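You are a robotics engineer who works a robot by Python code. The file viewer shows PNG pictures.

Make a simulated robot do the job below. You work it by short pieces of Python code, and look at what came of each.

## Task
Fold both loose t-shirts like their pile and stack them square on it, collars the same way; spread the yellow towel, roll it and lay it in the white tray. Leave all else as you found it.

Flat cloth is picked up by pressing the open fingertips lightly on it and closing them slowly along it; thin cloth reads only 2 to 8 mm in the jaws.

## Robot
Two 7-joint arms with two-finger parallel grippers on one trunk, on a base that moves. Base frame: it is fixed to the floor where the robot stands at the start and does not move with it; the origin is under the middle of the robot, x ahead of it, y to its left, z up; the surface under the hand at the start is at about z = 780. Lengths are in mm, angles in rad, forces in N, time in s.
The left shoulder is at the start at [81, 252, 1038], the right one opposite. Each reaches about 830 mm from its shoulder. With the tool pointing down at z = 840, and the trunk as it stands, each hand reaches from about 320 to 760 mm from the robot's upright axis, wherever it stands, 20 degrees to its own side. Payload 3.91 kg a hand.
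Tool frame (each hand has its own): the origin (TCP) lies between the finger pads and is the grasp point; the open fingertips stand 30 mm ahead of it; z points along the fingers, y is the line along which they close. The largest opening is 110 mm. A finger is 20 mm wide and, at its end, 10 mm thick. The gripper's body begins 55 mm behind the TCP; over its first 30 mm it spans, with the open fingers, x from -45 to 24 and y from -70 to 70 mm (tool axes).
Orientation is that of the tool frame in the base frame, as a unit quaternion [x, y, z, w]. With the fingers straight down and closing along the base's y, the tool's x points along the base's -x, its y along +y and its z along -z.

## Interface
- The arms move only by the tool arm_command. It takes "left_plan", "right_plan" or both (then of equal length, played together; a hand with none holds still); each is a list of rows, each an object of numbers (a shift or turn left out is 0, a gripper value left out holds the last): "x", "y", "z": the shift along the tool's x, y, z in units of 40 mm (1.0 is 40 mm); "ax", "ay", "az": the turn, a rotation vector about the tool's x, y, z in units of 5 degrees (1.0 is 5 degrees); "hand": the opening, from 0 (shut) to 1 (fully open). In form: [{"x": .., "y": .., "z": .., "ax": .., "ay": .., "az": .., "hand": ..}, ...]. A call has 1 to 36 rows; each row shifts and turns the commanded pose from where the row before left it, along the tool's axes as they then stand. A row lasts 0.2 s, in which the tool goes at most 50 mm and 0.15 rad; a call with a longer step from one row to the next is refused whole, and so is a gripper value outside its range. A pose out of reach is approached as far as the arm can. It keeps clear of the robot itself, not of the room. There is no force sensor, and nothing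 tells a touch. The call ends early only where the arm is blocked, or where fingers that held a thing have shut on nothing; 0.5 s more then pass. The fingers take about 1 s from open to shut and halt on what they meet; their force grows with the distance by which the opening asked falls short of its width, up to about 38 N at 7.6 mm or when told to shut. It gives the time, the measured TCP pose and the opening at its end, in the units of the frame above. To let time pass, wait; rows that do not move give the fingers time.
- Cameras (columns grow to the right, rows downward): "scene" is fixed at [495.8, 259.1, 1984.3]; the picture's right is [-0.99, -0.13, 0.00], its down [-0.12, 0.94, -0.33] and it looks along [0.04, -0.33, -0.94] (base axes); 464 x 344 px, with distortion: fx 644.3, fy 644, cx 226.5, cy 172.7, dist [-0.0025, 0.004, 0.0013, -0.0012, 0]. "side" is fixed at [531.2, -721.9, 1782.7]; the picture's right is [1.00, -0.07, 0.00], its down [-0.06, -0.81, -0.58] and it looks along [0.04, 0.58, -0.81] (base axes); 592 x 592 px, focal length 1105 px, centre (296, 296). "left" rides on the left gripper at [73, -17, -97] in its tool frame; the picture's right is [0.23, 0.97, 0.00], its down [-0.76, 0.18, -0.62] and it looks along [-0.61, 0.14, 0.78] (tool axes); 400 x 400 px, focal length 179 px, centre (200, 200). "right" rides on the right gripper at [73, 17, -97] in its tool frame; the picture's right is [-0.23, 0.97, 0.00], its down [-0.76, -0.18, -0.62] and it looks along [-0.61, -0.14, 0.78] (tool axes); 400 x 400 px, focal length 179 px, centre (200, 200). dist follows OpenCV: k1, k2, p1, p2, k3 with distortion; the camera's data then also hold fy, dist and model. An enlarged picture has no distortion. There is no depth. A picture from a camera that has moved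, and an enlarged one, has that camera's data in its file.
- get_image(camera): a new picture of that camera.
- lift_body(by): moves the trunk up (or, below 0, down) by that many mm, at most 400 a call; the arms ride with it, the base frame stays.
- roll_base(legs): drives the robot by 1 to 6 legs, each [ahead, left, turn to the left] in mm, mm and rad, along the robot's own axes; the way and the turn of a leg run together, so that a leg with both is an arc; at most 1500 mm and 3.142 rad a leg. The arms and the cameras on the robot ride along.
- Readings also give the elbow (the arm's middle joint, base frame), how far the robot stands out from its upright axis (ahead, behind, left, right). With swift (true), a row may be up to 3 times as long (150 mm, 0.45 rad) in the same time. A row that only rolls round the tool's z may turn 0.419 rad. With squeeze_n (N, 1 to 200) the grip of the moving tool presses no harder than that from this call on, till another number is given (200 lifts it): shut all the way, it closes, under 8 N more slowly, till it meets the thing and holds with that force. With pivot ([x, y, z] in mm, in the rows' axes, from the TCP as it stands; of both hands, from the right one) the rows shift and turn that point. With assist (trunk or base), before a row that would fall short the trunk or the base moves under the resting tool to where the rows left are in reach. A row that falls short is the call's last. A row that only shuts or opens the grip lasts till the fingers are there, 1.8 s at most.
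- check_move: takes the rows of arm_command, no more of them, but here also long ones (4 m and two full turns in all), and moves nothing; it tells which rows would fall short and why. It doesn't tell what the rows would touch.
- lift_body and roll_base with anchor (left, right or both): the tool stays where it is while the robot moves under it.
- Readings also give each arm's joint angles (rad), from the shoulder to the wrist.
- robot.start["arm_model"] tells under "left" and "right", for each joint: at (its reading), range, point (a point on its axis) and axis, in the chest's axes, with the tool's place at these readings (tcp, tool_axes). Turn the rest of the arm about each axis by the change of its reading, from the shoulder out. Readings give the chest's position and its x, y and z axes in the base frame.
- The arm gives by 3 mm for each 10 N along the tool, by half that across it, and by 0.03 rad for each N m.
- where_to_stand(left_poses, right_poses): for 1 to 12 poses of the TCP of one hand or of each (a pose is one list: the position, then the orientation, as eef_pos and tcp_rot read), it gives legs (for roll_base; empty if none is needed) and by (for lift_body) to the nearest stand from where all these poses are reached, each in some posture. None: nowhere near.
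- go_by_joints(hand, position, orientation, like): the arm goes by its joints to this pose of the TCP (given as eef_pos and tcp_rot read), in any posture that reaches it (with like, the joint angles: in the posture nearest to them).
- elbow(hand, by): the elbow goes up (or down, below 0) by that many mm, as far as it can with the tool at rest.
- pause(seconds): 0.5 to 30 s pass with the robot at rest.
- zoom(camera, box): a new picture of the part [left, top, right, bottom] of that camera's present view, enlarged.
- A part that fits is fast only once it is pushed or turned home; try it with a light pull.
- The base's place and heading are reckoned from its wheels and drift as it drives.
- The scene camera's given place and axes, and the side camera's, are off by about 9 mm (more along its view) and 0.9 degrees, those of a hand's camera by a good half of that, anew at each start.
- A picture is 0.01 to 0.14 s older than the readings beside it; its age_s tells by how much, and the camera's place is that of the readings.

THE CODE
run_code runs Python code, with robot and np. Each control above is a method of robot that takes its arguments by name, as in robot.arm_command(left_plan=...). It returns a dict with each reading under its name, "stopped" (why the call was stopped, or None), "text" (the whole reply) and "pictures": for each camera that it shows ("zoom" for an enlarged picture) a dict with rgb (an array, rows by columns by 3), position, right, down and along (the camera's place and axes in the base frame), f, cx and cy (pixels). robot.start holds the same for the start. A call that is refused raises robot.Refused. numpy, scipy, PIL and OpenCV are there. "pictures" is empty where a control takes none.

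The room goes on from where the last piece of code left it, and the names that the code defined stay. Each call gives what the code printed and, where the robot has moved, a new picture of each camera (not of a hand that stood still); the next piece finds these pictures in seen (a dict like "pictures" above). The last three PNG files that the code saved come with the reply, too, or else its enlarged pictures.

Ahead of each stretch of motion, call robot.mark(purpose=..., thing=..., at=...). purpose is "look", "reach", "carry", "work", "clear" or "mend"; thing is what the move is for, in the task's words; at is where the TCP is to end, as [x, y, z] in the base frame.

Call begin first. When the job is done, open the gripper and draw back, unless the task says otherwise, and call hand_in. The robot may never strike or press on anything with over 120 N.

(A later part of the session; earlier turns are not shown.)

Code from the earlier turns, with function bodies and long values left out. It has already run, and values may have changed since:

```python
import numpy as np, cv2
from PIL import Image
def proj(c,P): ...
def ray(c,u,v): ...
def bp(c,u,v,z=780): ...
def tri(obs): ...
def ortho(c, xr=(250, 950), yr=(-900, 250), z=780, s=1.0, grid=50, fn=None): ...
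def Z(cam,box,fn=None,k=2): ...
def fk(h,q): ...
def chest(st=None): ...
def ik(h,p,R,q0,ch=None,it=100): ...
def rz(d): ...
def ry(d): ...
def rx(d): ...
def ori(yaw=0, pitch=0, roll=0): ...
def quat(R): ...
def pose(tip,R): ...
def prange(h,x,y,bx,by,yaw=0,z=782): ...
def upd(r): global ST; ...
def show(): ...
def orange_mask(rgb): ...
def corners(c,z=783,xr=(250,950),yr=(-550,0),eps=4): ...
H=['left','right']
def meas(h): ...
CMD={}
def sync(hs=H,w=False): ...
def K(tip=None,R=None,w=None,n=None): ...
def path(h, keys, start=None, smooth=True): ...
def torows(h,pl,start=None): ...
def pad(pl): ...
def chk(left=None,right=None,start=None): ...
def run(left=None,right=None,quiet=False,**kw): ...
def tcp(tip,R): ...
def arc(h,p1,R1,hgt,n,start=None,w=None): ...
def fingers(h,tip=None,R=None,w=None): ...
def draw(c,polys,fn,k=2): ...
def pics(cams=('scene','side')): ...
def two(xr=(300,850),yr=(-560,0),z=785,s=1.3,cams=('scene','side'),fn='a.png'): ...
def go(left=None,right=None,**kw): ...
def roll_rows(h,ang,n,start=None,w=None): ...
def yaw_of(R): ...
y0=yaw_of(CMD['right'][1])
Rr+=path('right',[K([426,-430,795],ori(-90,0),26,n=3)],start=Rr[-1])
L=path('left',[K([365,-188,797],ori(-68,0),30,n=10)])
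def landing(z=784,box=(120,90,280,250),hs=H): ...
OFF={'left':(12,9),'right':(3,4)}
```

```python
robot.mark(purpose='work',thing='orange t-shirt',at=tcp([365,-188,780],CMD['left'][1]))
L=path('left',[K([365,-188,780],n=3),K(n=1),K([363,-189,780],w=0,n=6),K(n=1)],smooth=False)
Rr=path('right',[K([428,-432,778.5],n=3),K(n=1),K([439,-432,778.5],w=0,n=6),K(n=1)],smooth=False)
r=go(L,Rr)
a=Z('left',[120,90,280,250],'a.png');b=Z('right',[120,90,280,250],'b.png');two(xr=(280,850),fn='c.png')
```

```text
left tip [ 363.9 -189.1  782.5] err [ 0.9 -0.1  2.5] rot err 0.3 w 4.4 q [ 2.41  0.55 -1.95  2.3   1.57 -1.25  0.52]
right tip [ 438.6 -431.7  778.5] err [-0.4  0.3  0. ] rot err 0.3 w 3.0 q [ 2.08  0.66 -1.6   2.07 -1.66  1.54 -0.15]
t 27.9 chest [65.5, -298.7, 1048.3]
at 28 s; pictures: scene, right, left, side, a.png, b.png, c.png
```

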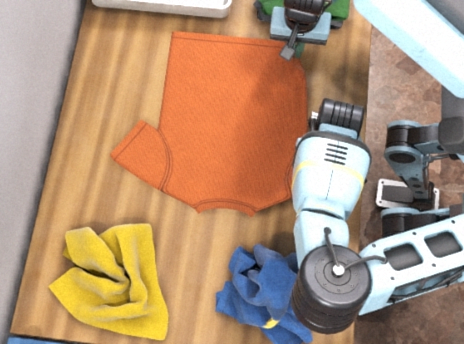

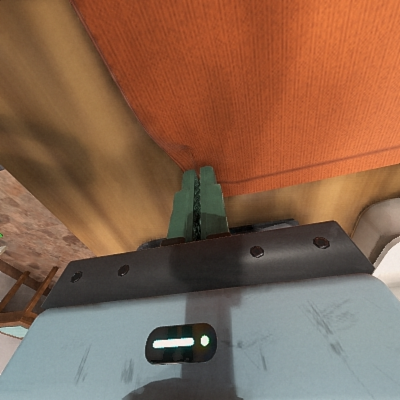

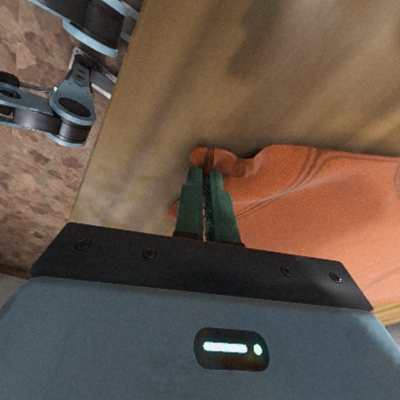

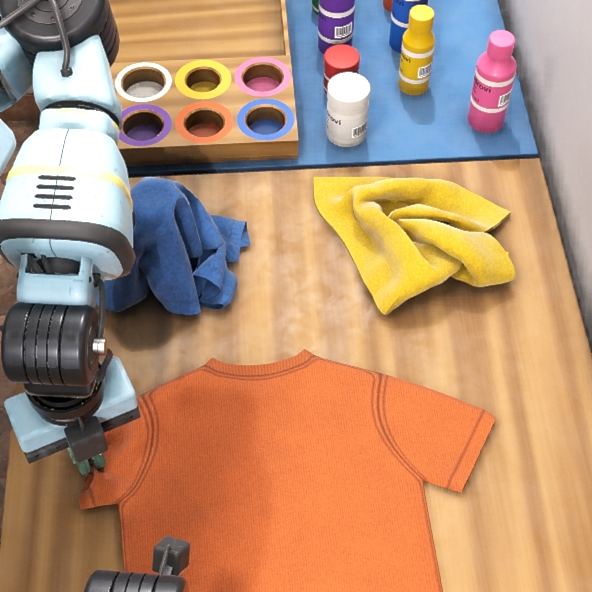

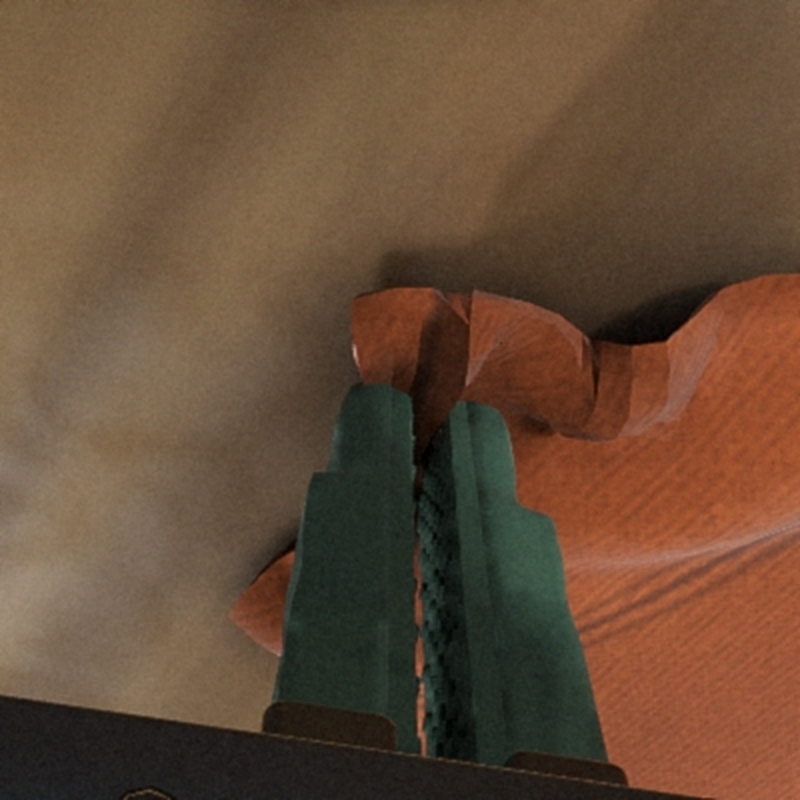

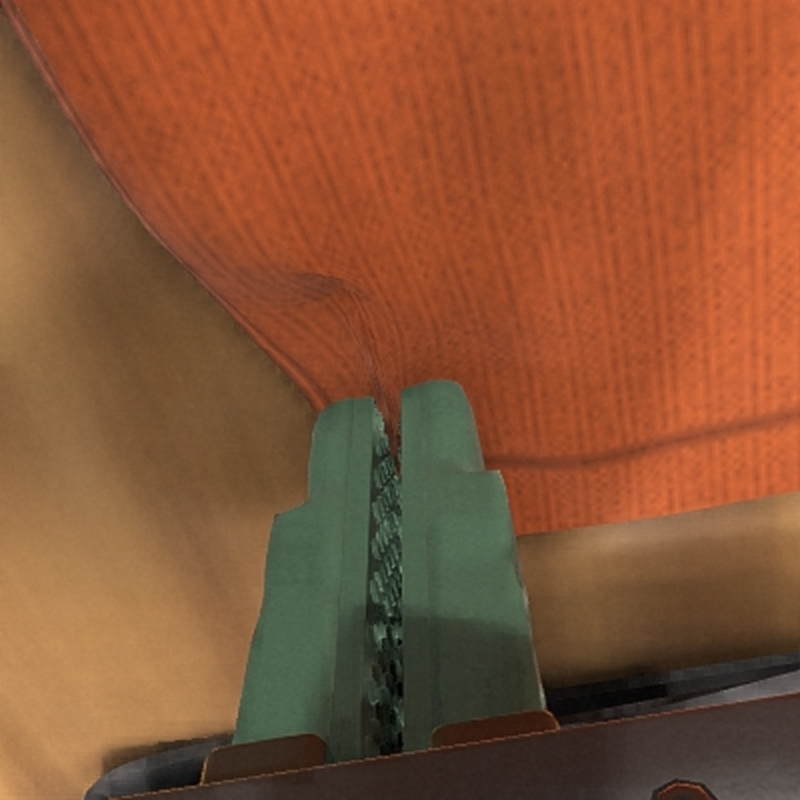

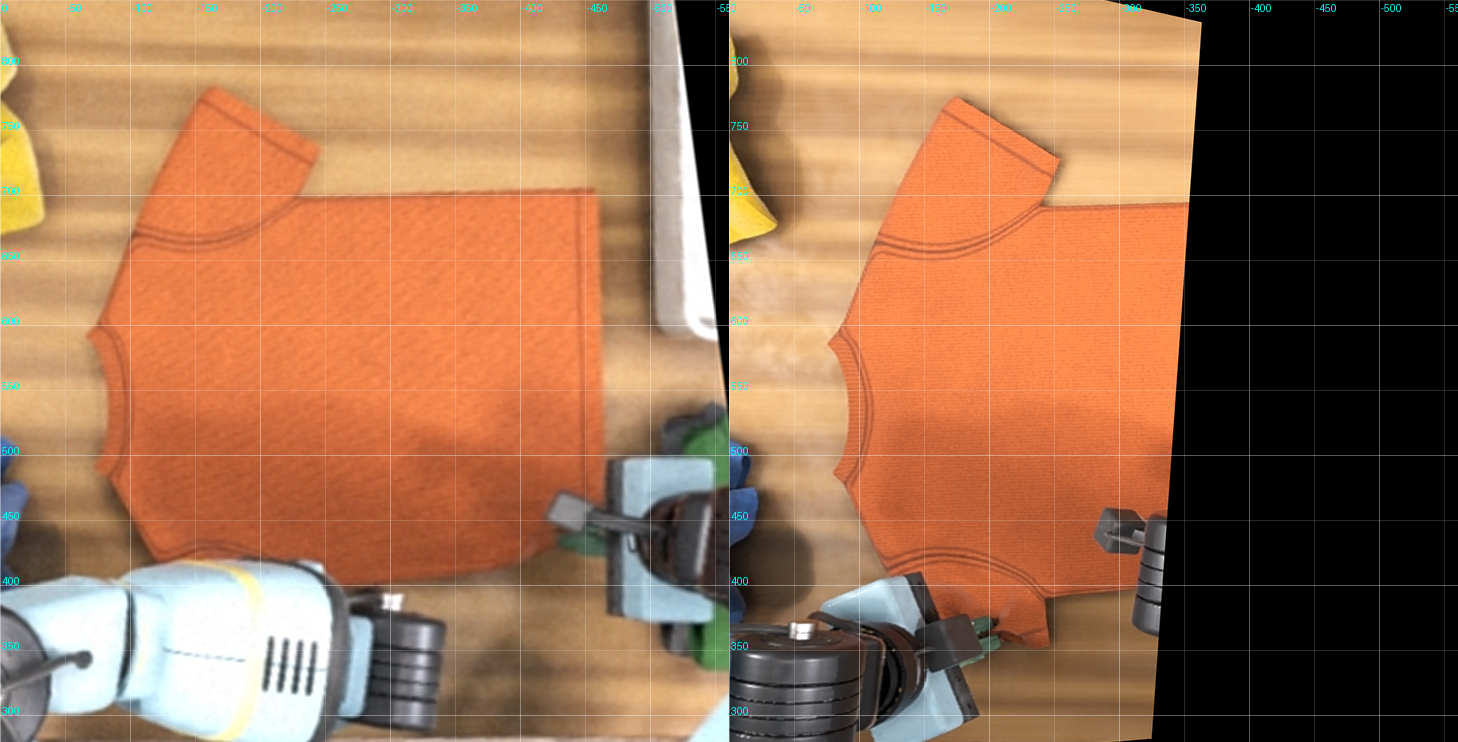

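```python
def tilt(yaw,pitch): return ry(-pitch)@ori(yaw,0)
L=arc('left',[542,-187,812],tilt(-100,-33),62,14); Rr=arc('right',[490,-434,802],tilt(-90,-40),22,14)
robot.mark(purpose='work',thing='orange t-shirt',at=tcp(*L[-1][:2]))
r=go(L,Rr)
a=Z('left',[80,60,320,300],'a.png');b=Z('right',[80,60,320,300],'b.png');two(fn='c.png')
```

```text
left tip [ 541.7 -187.7  811.1] err [-0.3 -0.7 -0.9] rot err 0.1 w 4.1 q [ 2.19  0.2  -1.8   0.94  2.11 -1.84 -1.  ]
right tip [ 489.3 -433.4  802. ] err [-0.7  0.6  0. ] rot err 0.3 w 3.0 q [ 2.11  0.35 -1.71  1.18 -1.03  1.88 -0.7 ]
t 31.2 chest [65.7, -298.7, 1048.5]
at 32 s; pictures: scene, right, left, side, a.png, b.png, c.png
```

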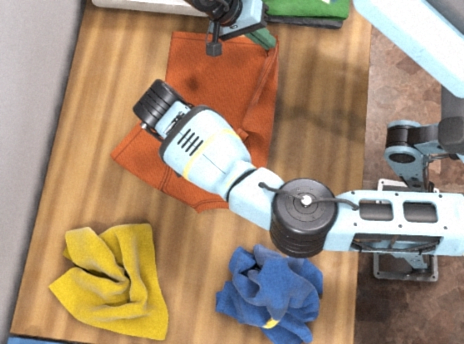

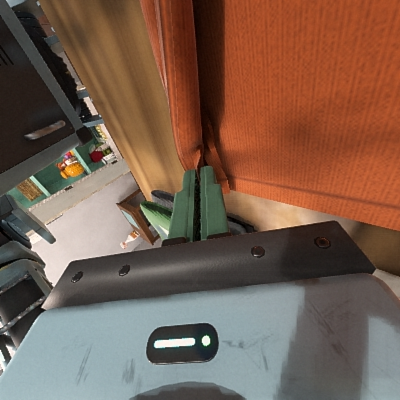

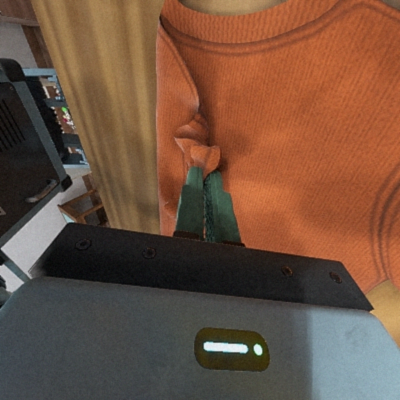

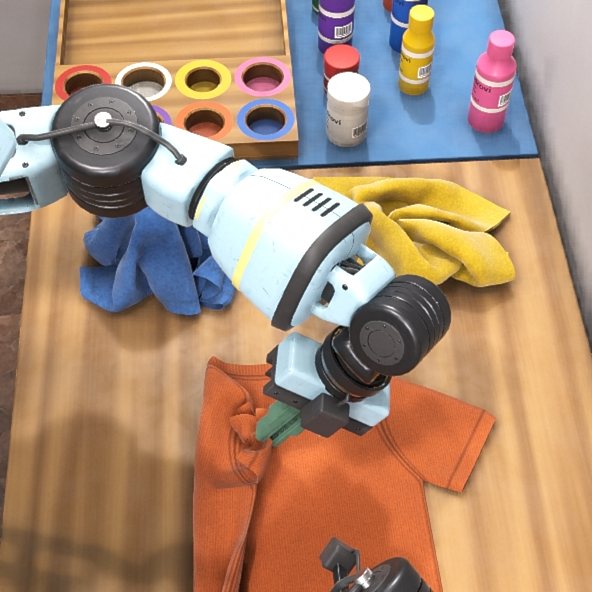

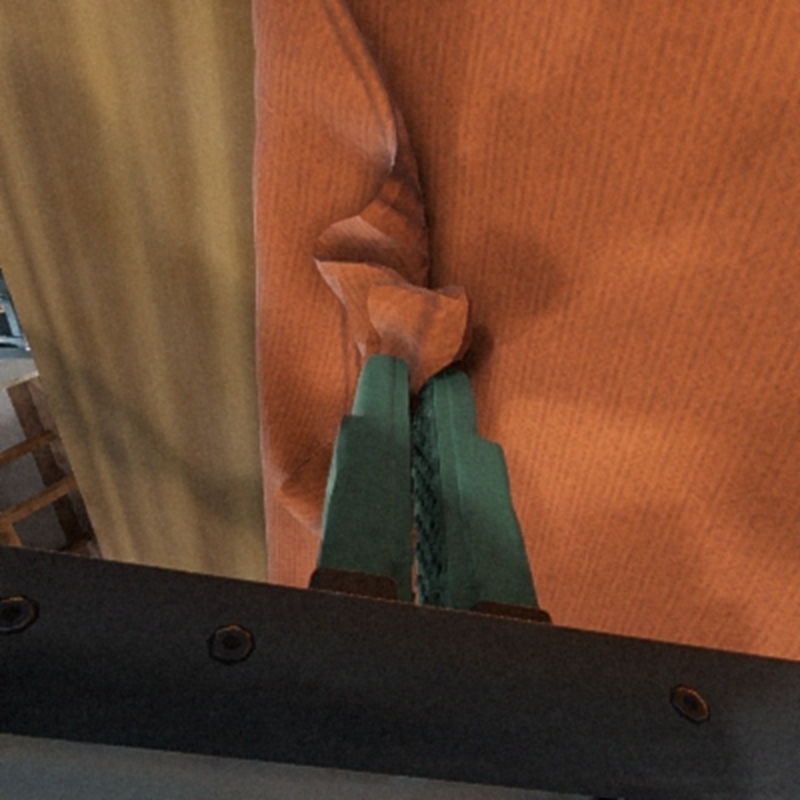

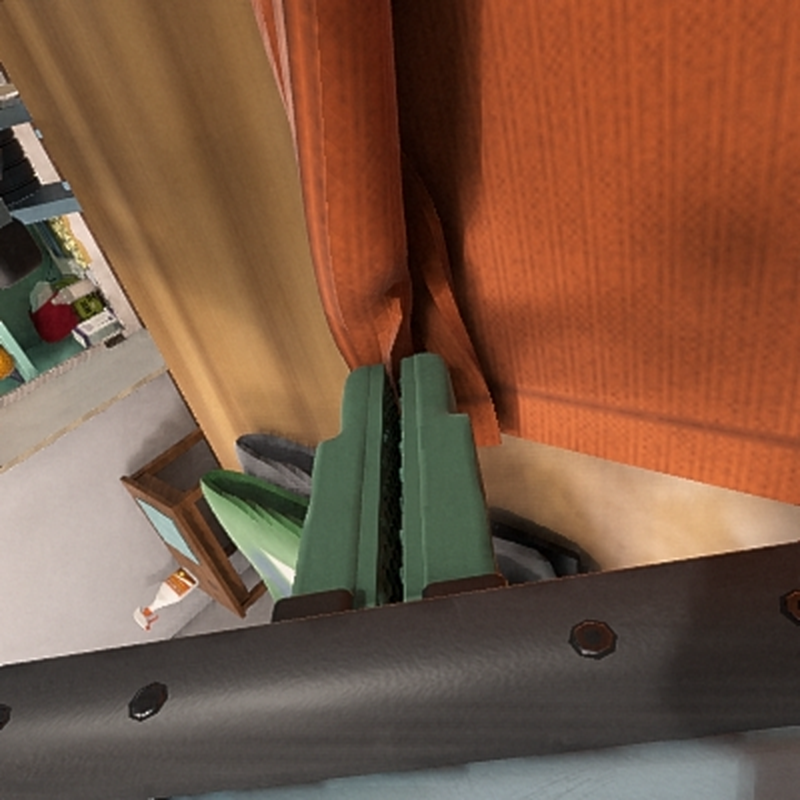

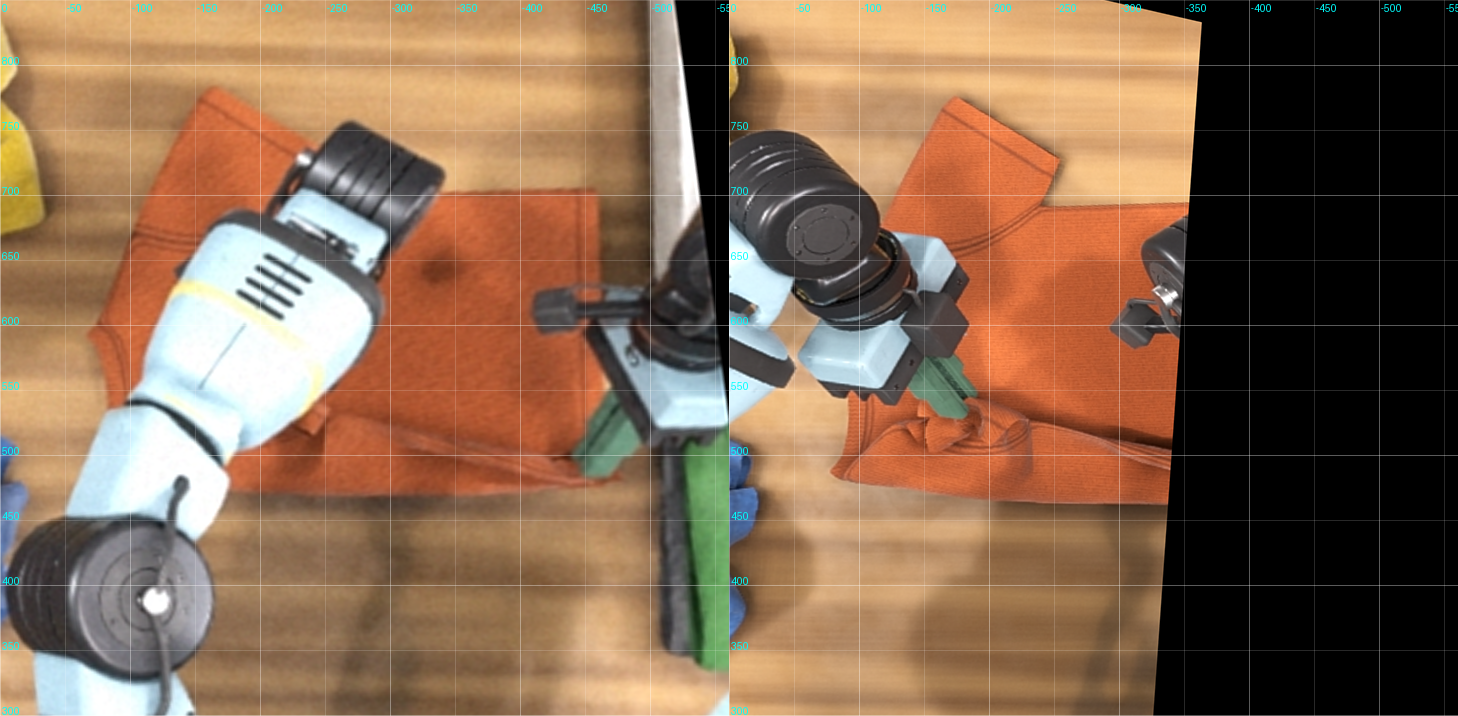

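```python
L=path('left',[K([490,-176,838],tilt(-92,-20),n=4),K([438,-166,846],tilt(-85,-10),n=4)])
robot.mark(purpose='work',thing='orange t-shirt',at=tcp(*L[-1][:2]))
r=go(L,None)
a=Z('side',[130,330,390,590],'a.png');b=Z('left',[80,0,320,240],'b.png');two(fn='c.png')
```

```text
left tip [ 437.7 -166.5  845.4] err [-0.3 -0.5 -0.6] rot err 0.2 w 4.1 q [ 2.41  0.6  -1.81  1.94  1.91 -1.46 -0.21]
t 34.0 chest [65.6, -298.6, 1050.0]
at 34 s; pictures: scene, left, side, a.png, b.png, c.png
```

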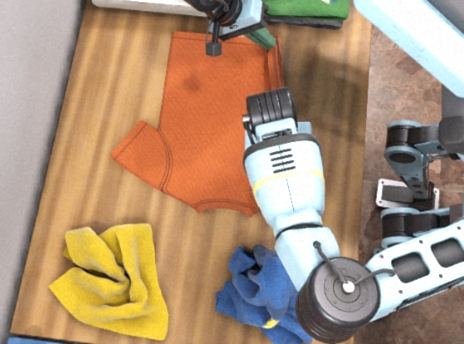

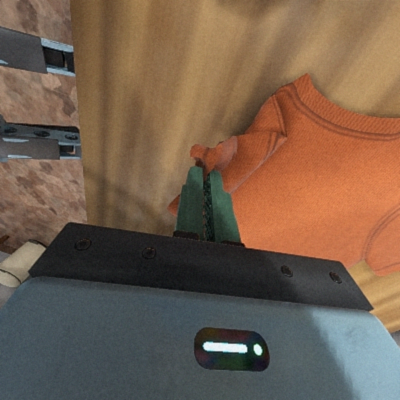

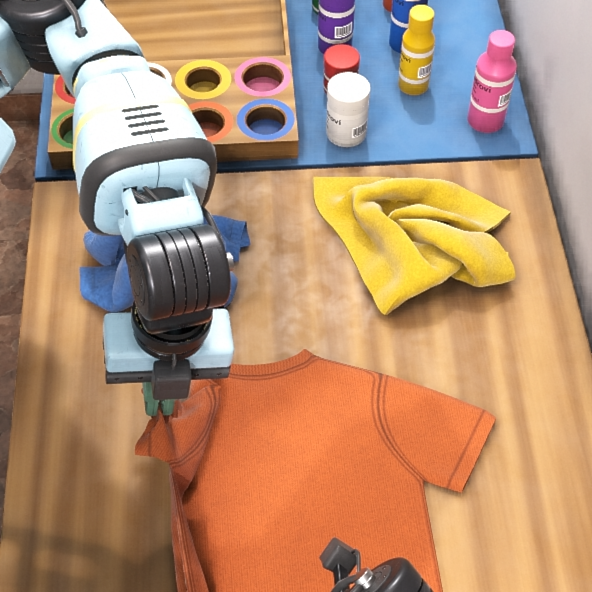

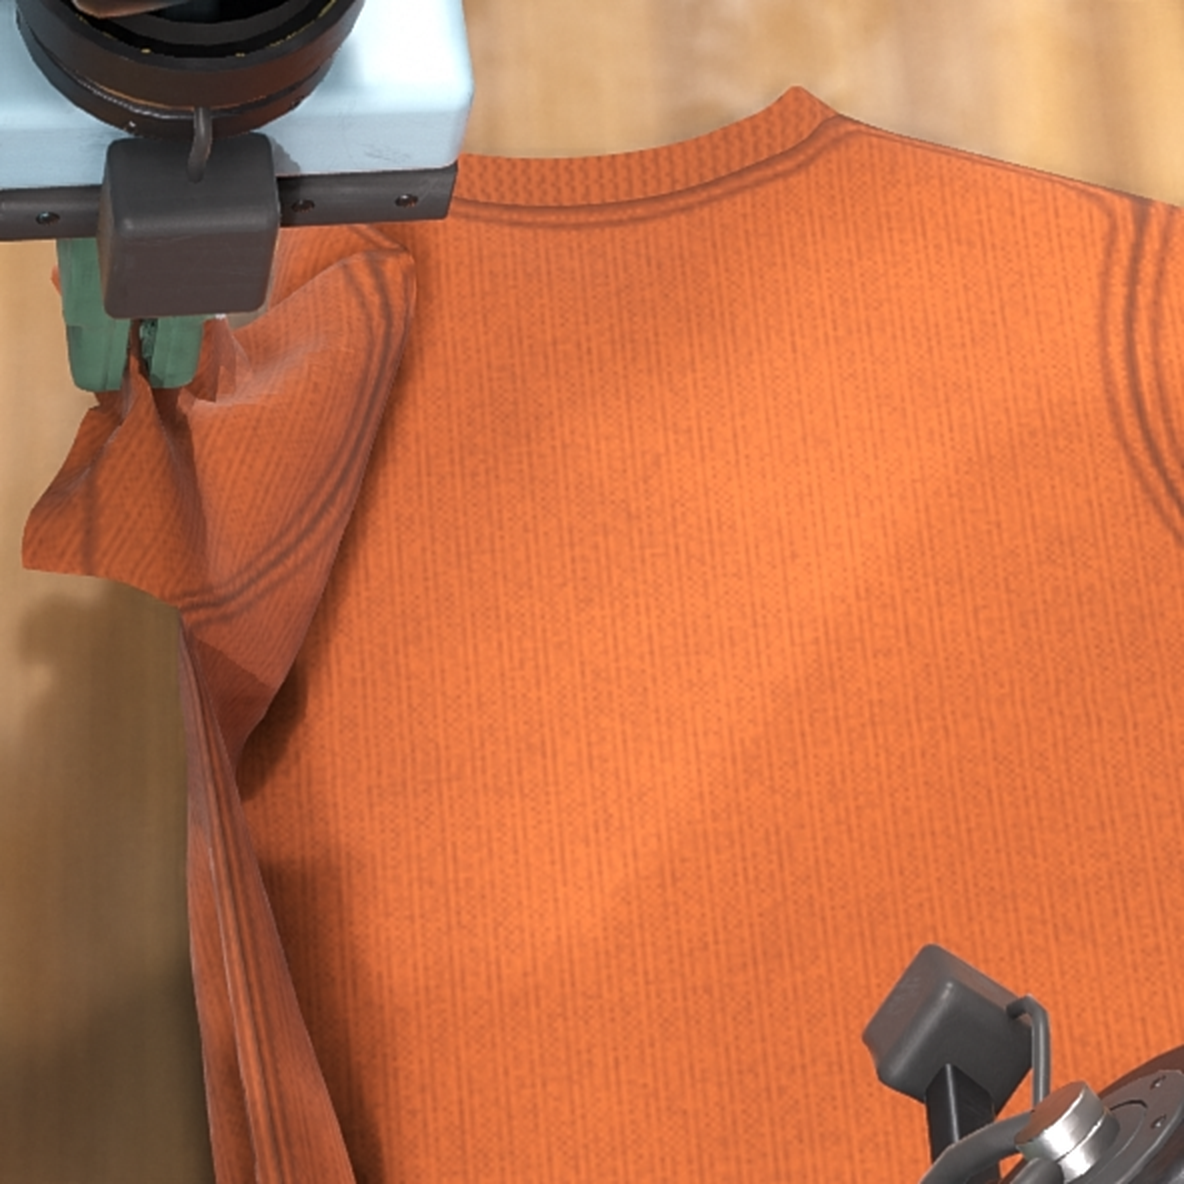

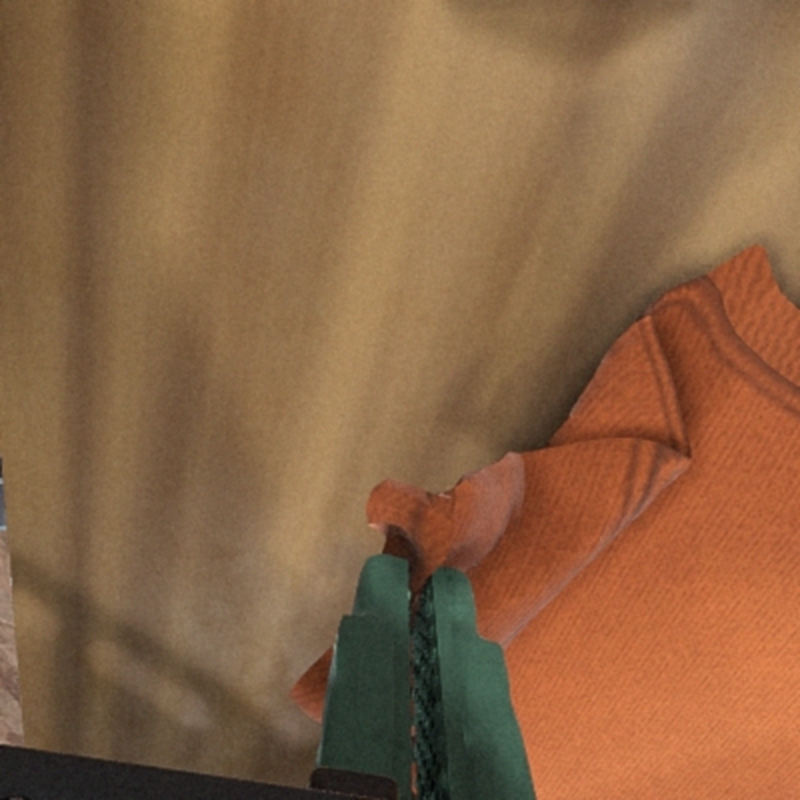

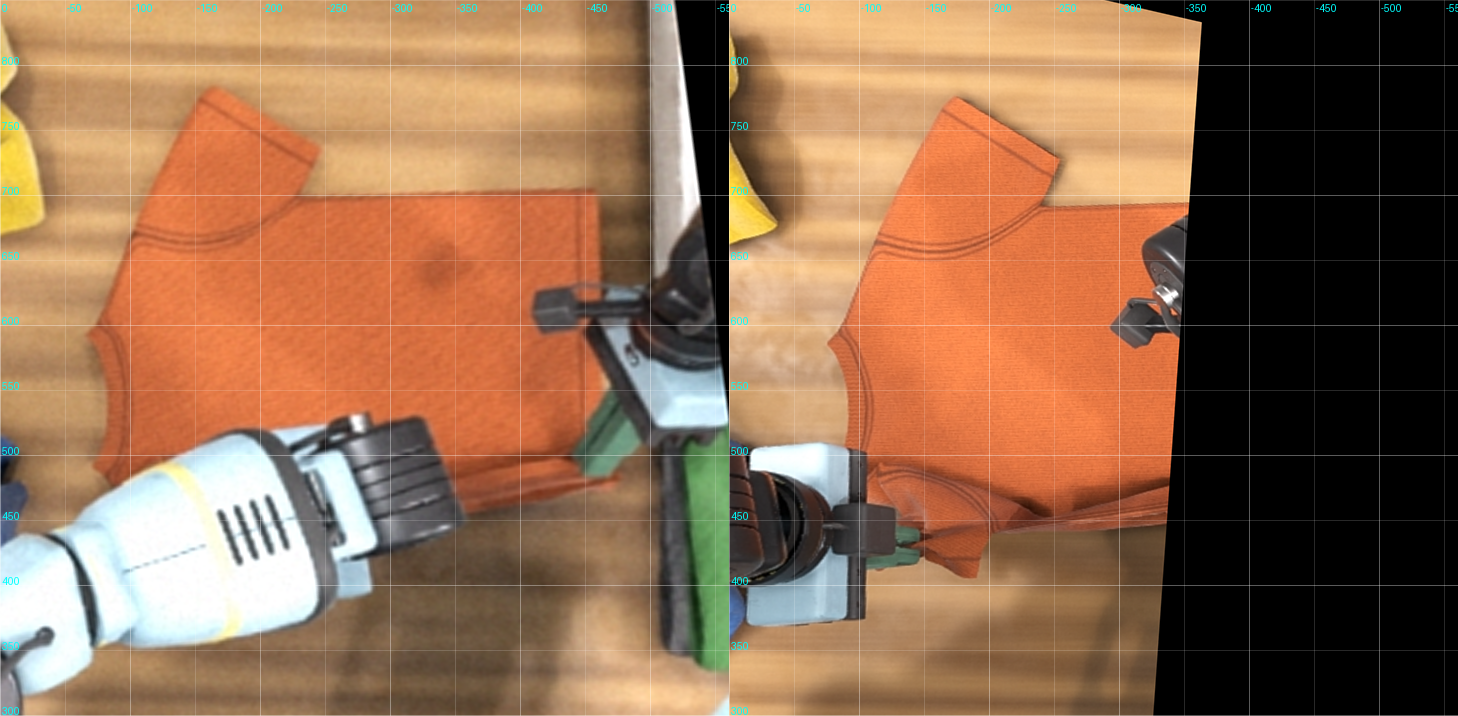

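```python
L=path('left',[K([452,-167,876],tilt(-88,-18),n=3),K([500,-168,872],tilt(-95,-28),n=3),K([540,-169,845],tilt(-102,-33),n=3),K([560,-170,812],tilt(-106,-34),n=3)])
robot.mark(purpose='work',thing='orange t-shirt',at=tcp(*L[-1][:2]))
r=go(L,None)
a=Z('side',[130,330,390,590],'a.png');b=Z('left',[80,0,320,240],'b.png');two(fn='c.png')
```

```text
left tip [ 559.8 -170.6  811.2] err [-0.2 -0.6 -0.8] rot err 0.2 w 4.1 q [ 2.16  0.16 -1.78  0.78  2.07 -1.92 -1.21]
t 36.8 chest [66.2, -298.8, 1048.2]
at 37 s; pictures: scene, left, side, a.png, b.png, c.png
```

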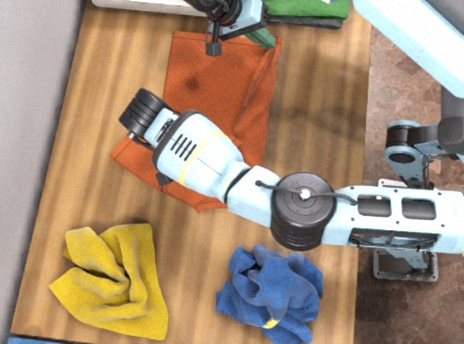

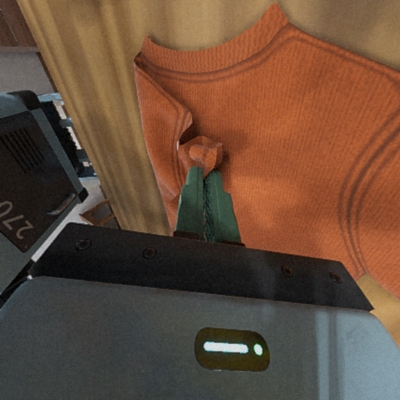

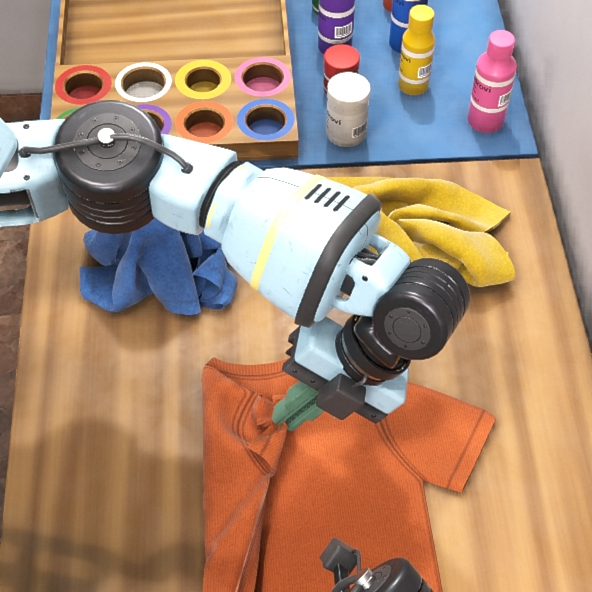

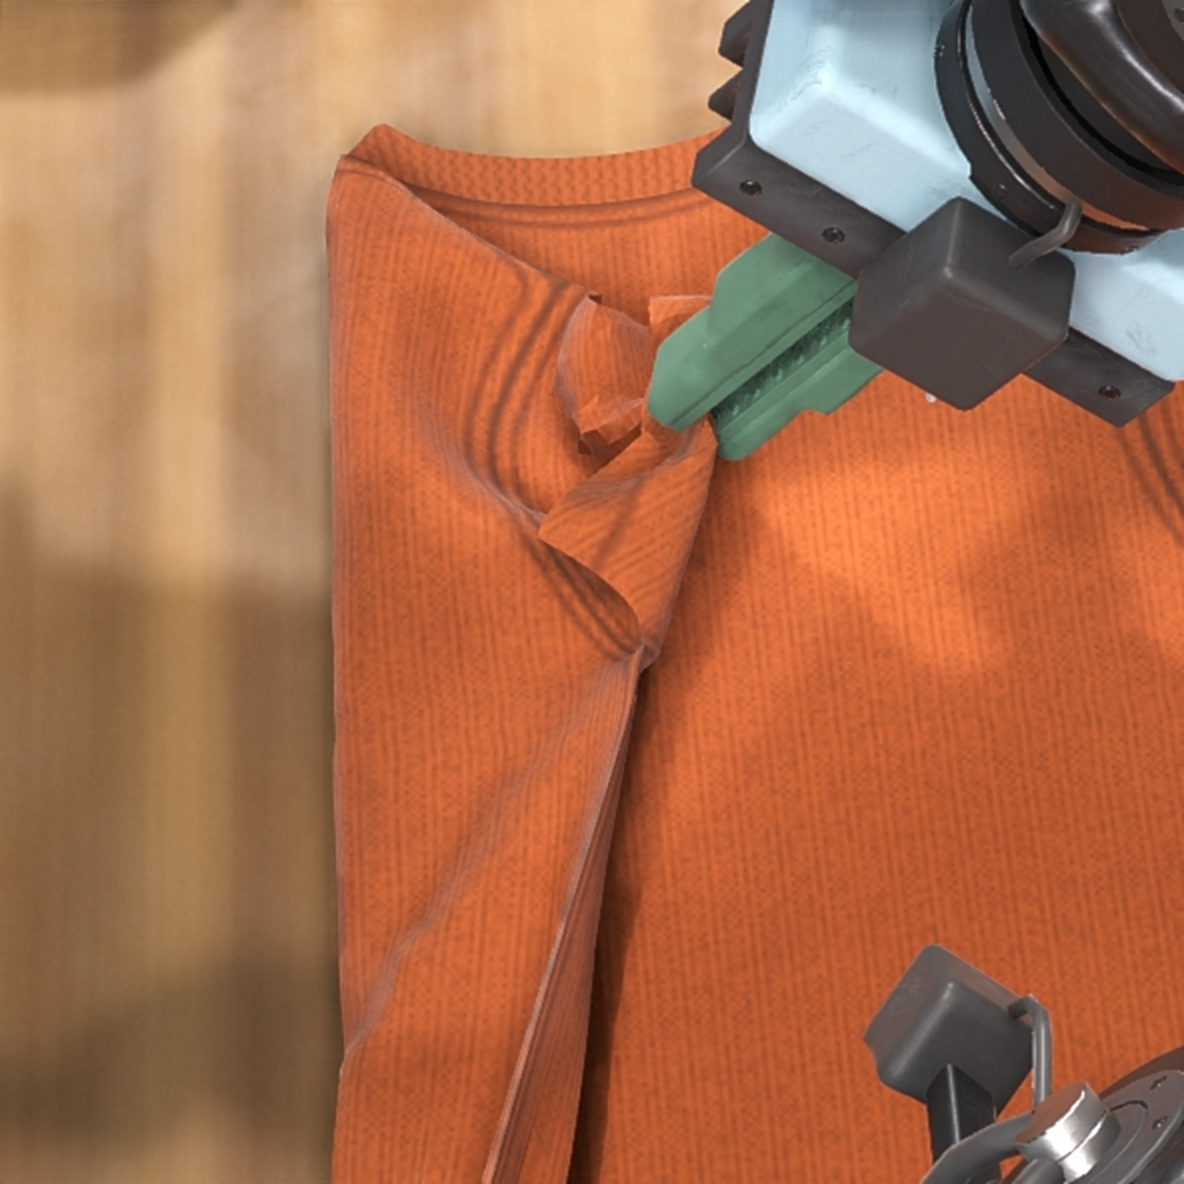

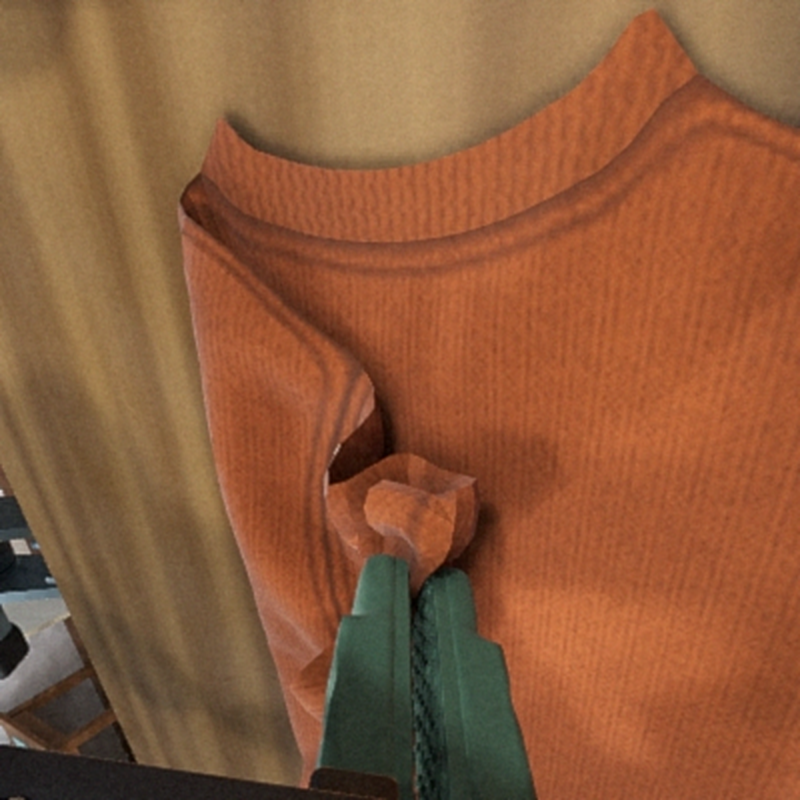

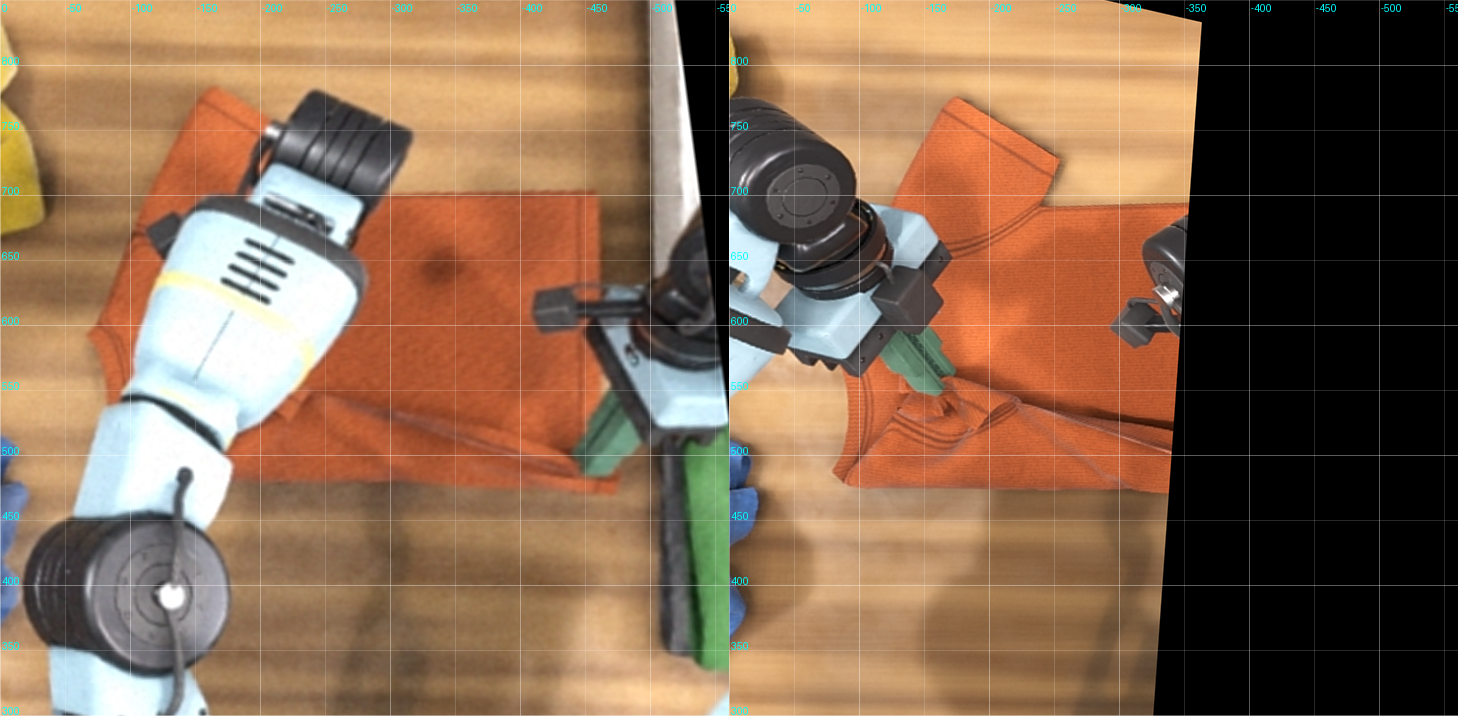

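```python
RLc=CMD['left'][1];RRc=CMD['right'][1]
L=path('left',[K([538,-170,806],n=4),K(w=24,n=3),K(np.array([538,-170,806])-45*RLc[:,2]+[8,0,0],n=4),K([560,-120,900],tilt(-100,-15),n=4)],smooth=False)
Rr=path('right',[K([492,-434,800],n=4),K(w=22,n=3),K(np.array([492,-434,800])-40*RRc[:,2]+[10,0,-5],n=4),K([560,-440,900],tilt(-90,-15),n=4)],smooth=False)
robot.mark(purpose='clear',thing='orange t-shirt',at=tcp(*L[-1][:2]))
r=go(L,Rr)
a=Z('side',[130,330,390,590],'a.png');b=Z('scene',[180,10,320,150],'b.png');two(fn='c.png')
```

```text
left tip [ 560.3 -119.6  899.6] err [ 0.3  0.4 -0.4] rot err 0.4 w 24.4 q [ 2.42  0.48 -1.78  1.3   2.   -1.73 -0.93]
right tip [ 560.2 -439.3  898.6] err [ 0.2  0.7 -1.4] rot err 0.0 w 21.5 q [ 2.43  0.39 -1.8   1.27 -1.1   1.7  -0.72]
t 54.7 chest [65.6, -298.7, 1049.5]
at 55 s; pictures: scene, right, left, side, a.png, b.png, c.png
```

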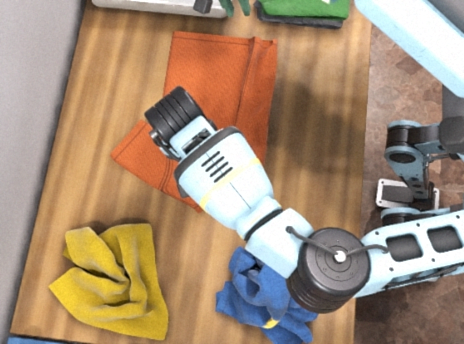

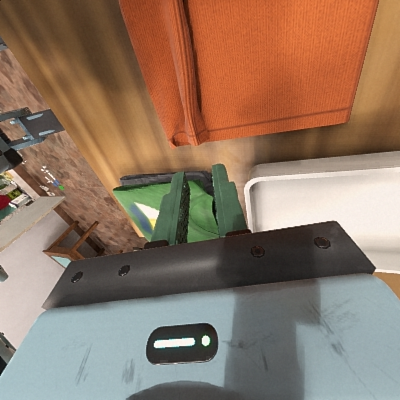

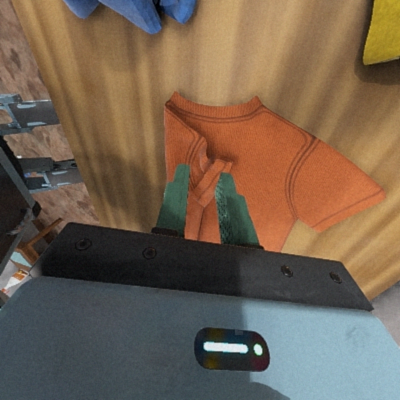

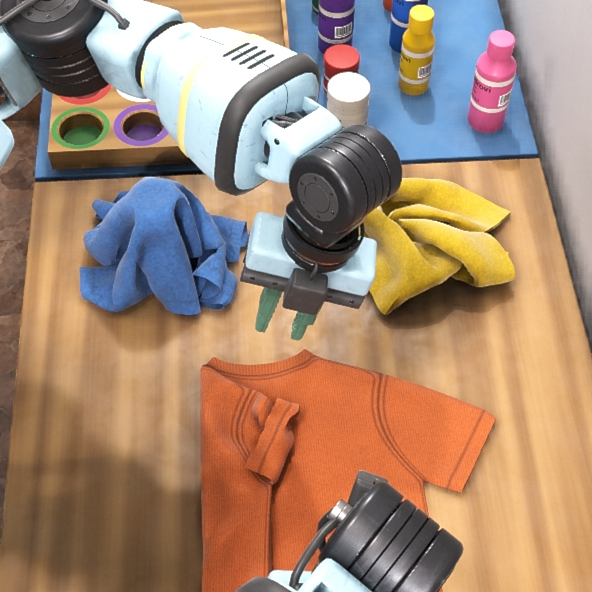

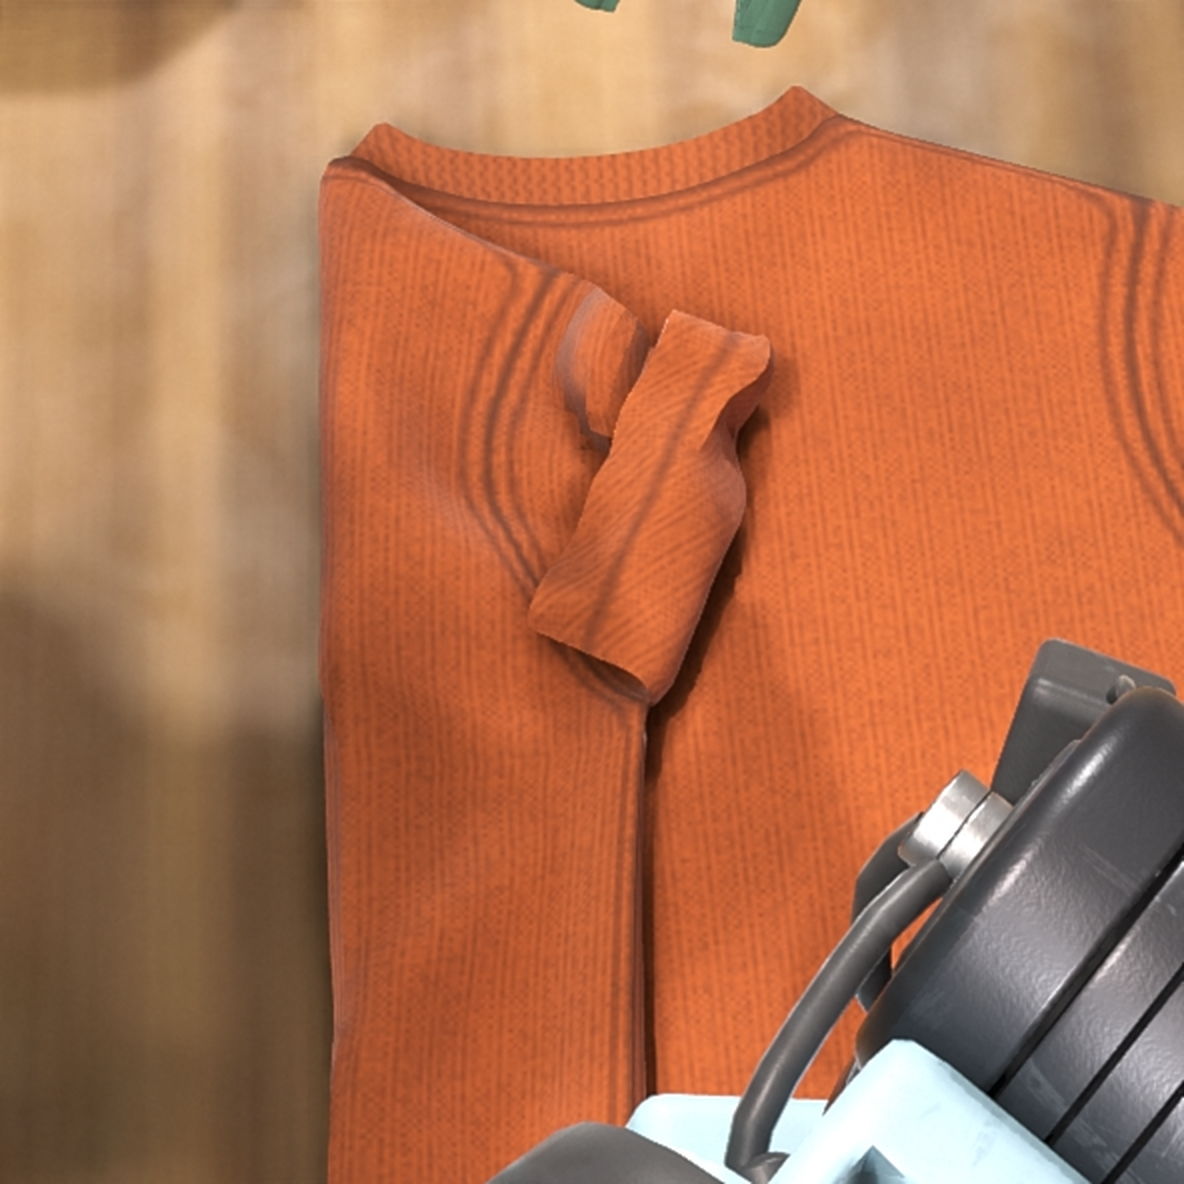

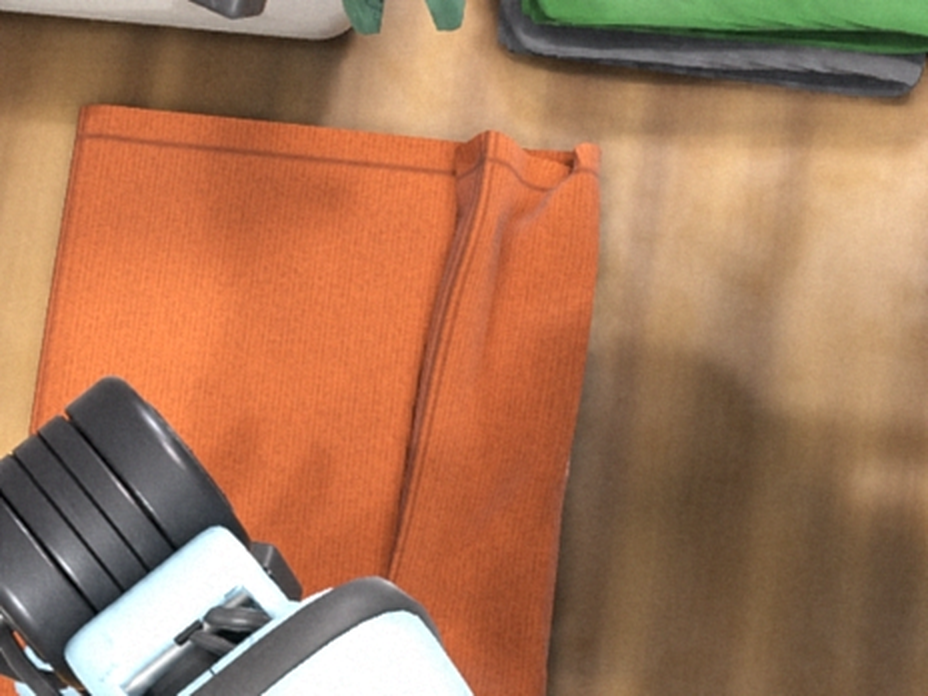

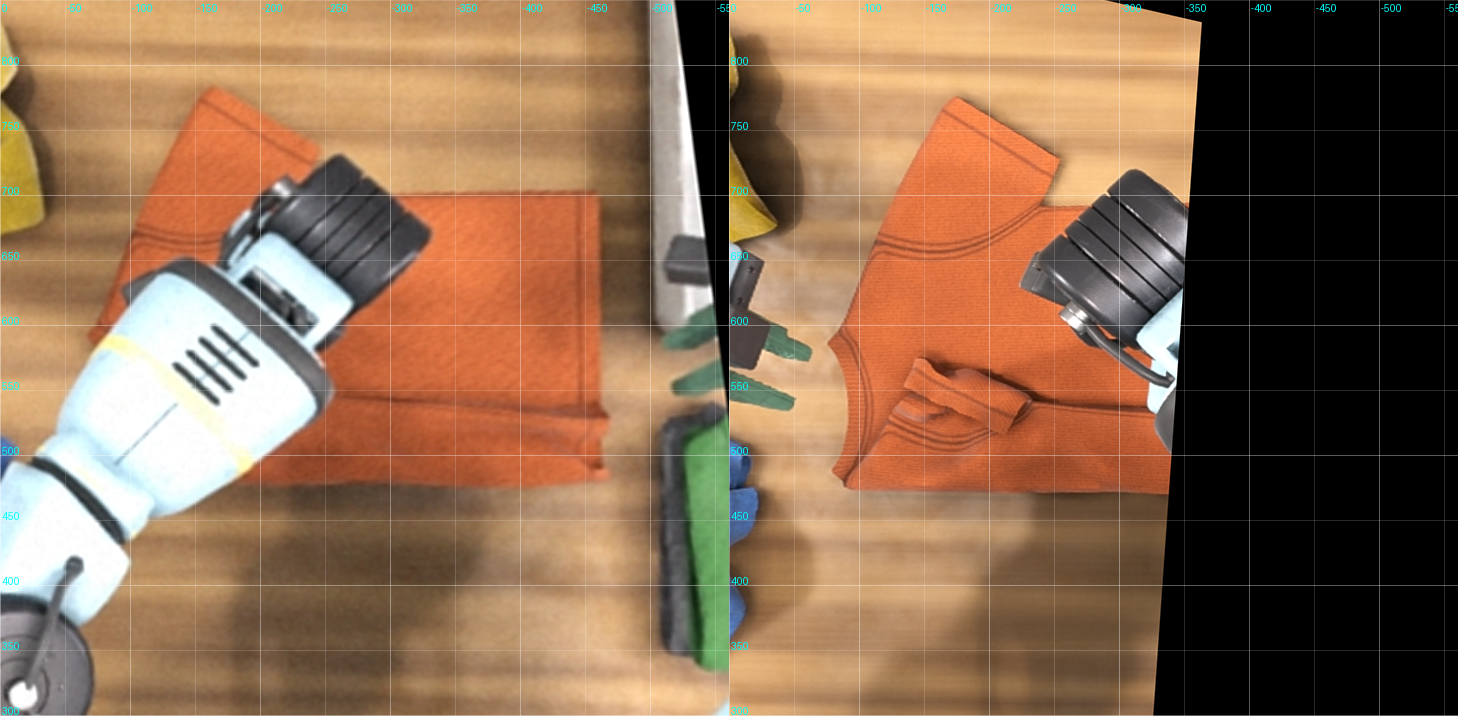

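```python
robot.mark(purpose='reach',thing='orange t-shirt',at=[758,-178,827])
r=upd(robot.roll_base(legs=[[70,0,0]])); show(); sync()
L=path('left',[K([745,-170,840],ori(-118,0),24,n=6),K([758,-178.5,797],ori(-120,0),n=3)])
Rr=path('right',[K([680,-432,840],ori(-90,0),24,n=6),K([685,-431,795],n=3)])
r=go(L,Rr); landing()
```

```text
left tip [ 627.3 -119.3  899.8] z [-0.26 -0.   -0.97] y [ 0.95 -0.17 -0.26] w 24.4 q [ 2.41  0.48 -1.78  1.3   2.   -1.74 -0.93]
right tip [ 628.  -438.6  899. ] z [-0.26 -0.   -0.97] y [ 0.97  0.   -0.26] w 21.5 q [ 2.42  0.39 -1.8   1.27 -1.1   1.7  -0.72]
t 56.2 base [70.5, -298.5, 0.004] chest [133.3, -298.6, 1049.4] stopped None
left tip [ 758.8 -178.6  796.1] err [ 0.8 -0.1 -0.9] rot err 0.3 w 24.4 q [ 2.19  0.1  -1.78  0.68  1.76 -1.47 -1.53]
right tip [ 685.6 -431.1  794.5] err [ 0.6 -0.1 -0.5] rot err 0.4 w 24.4 q [ 2.29  0.38 -1.86  1.29 -1.38  1.37 -0.7 ]
t 58.4 chest [134.1, -298.5, 1049.1]
at 58 s; pictures: scene, right, left, side, a.png, b.png
```

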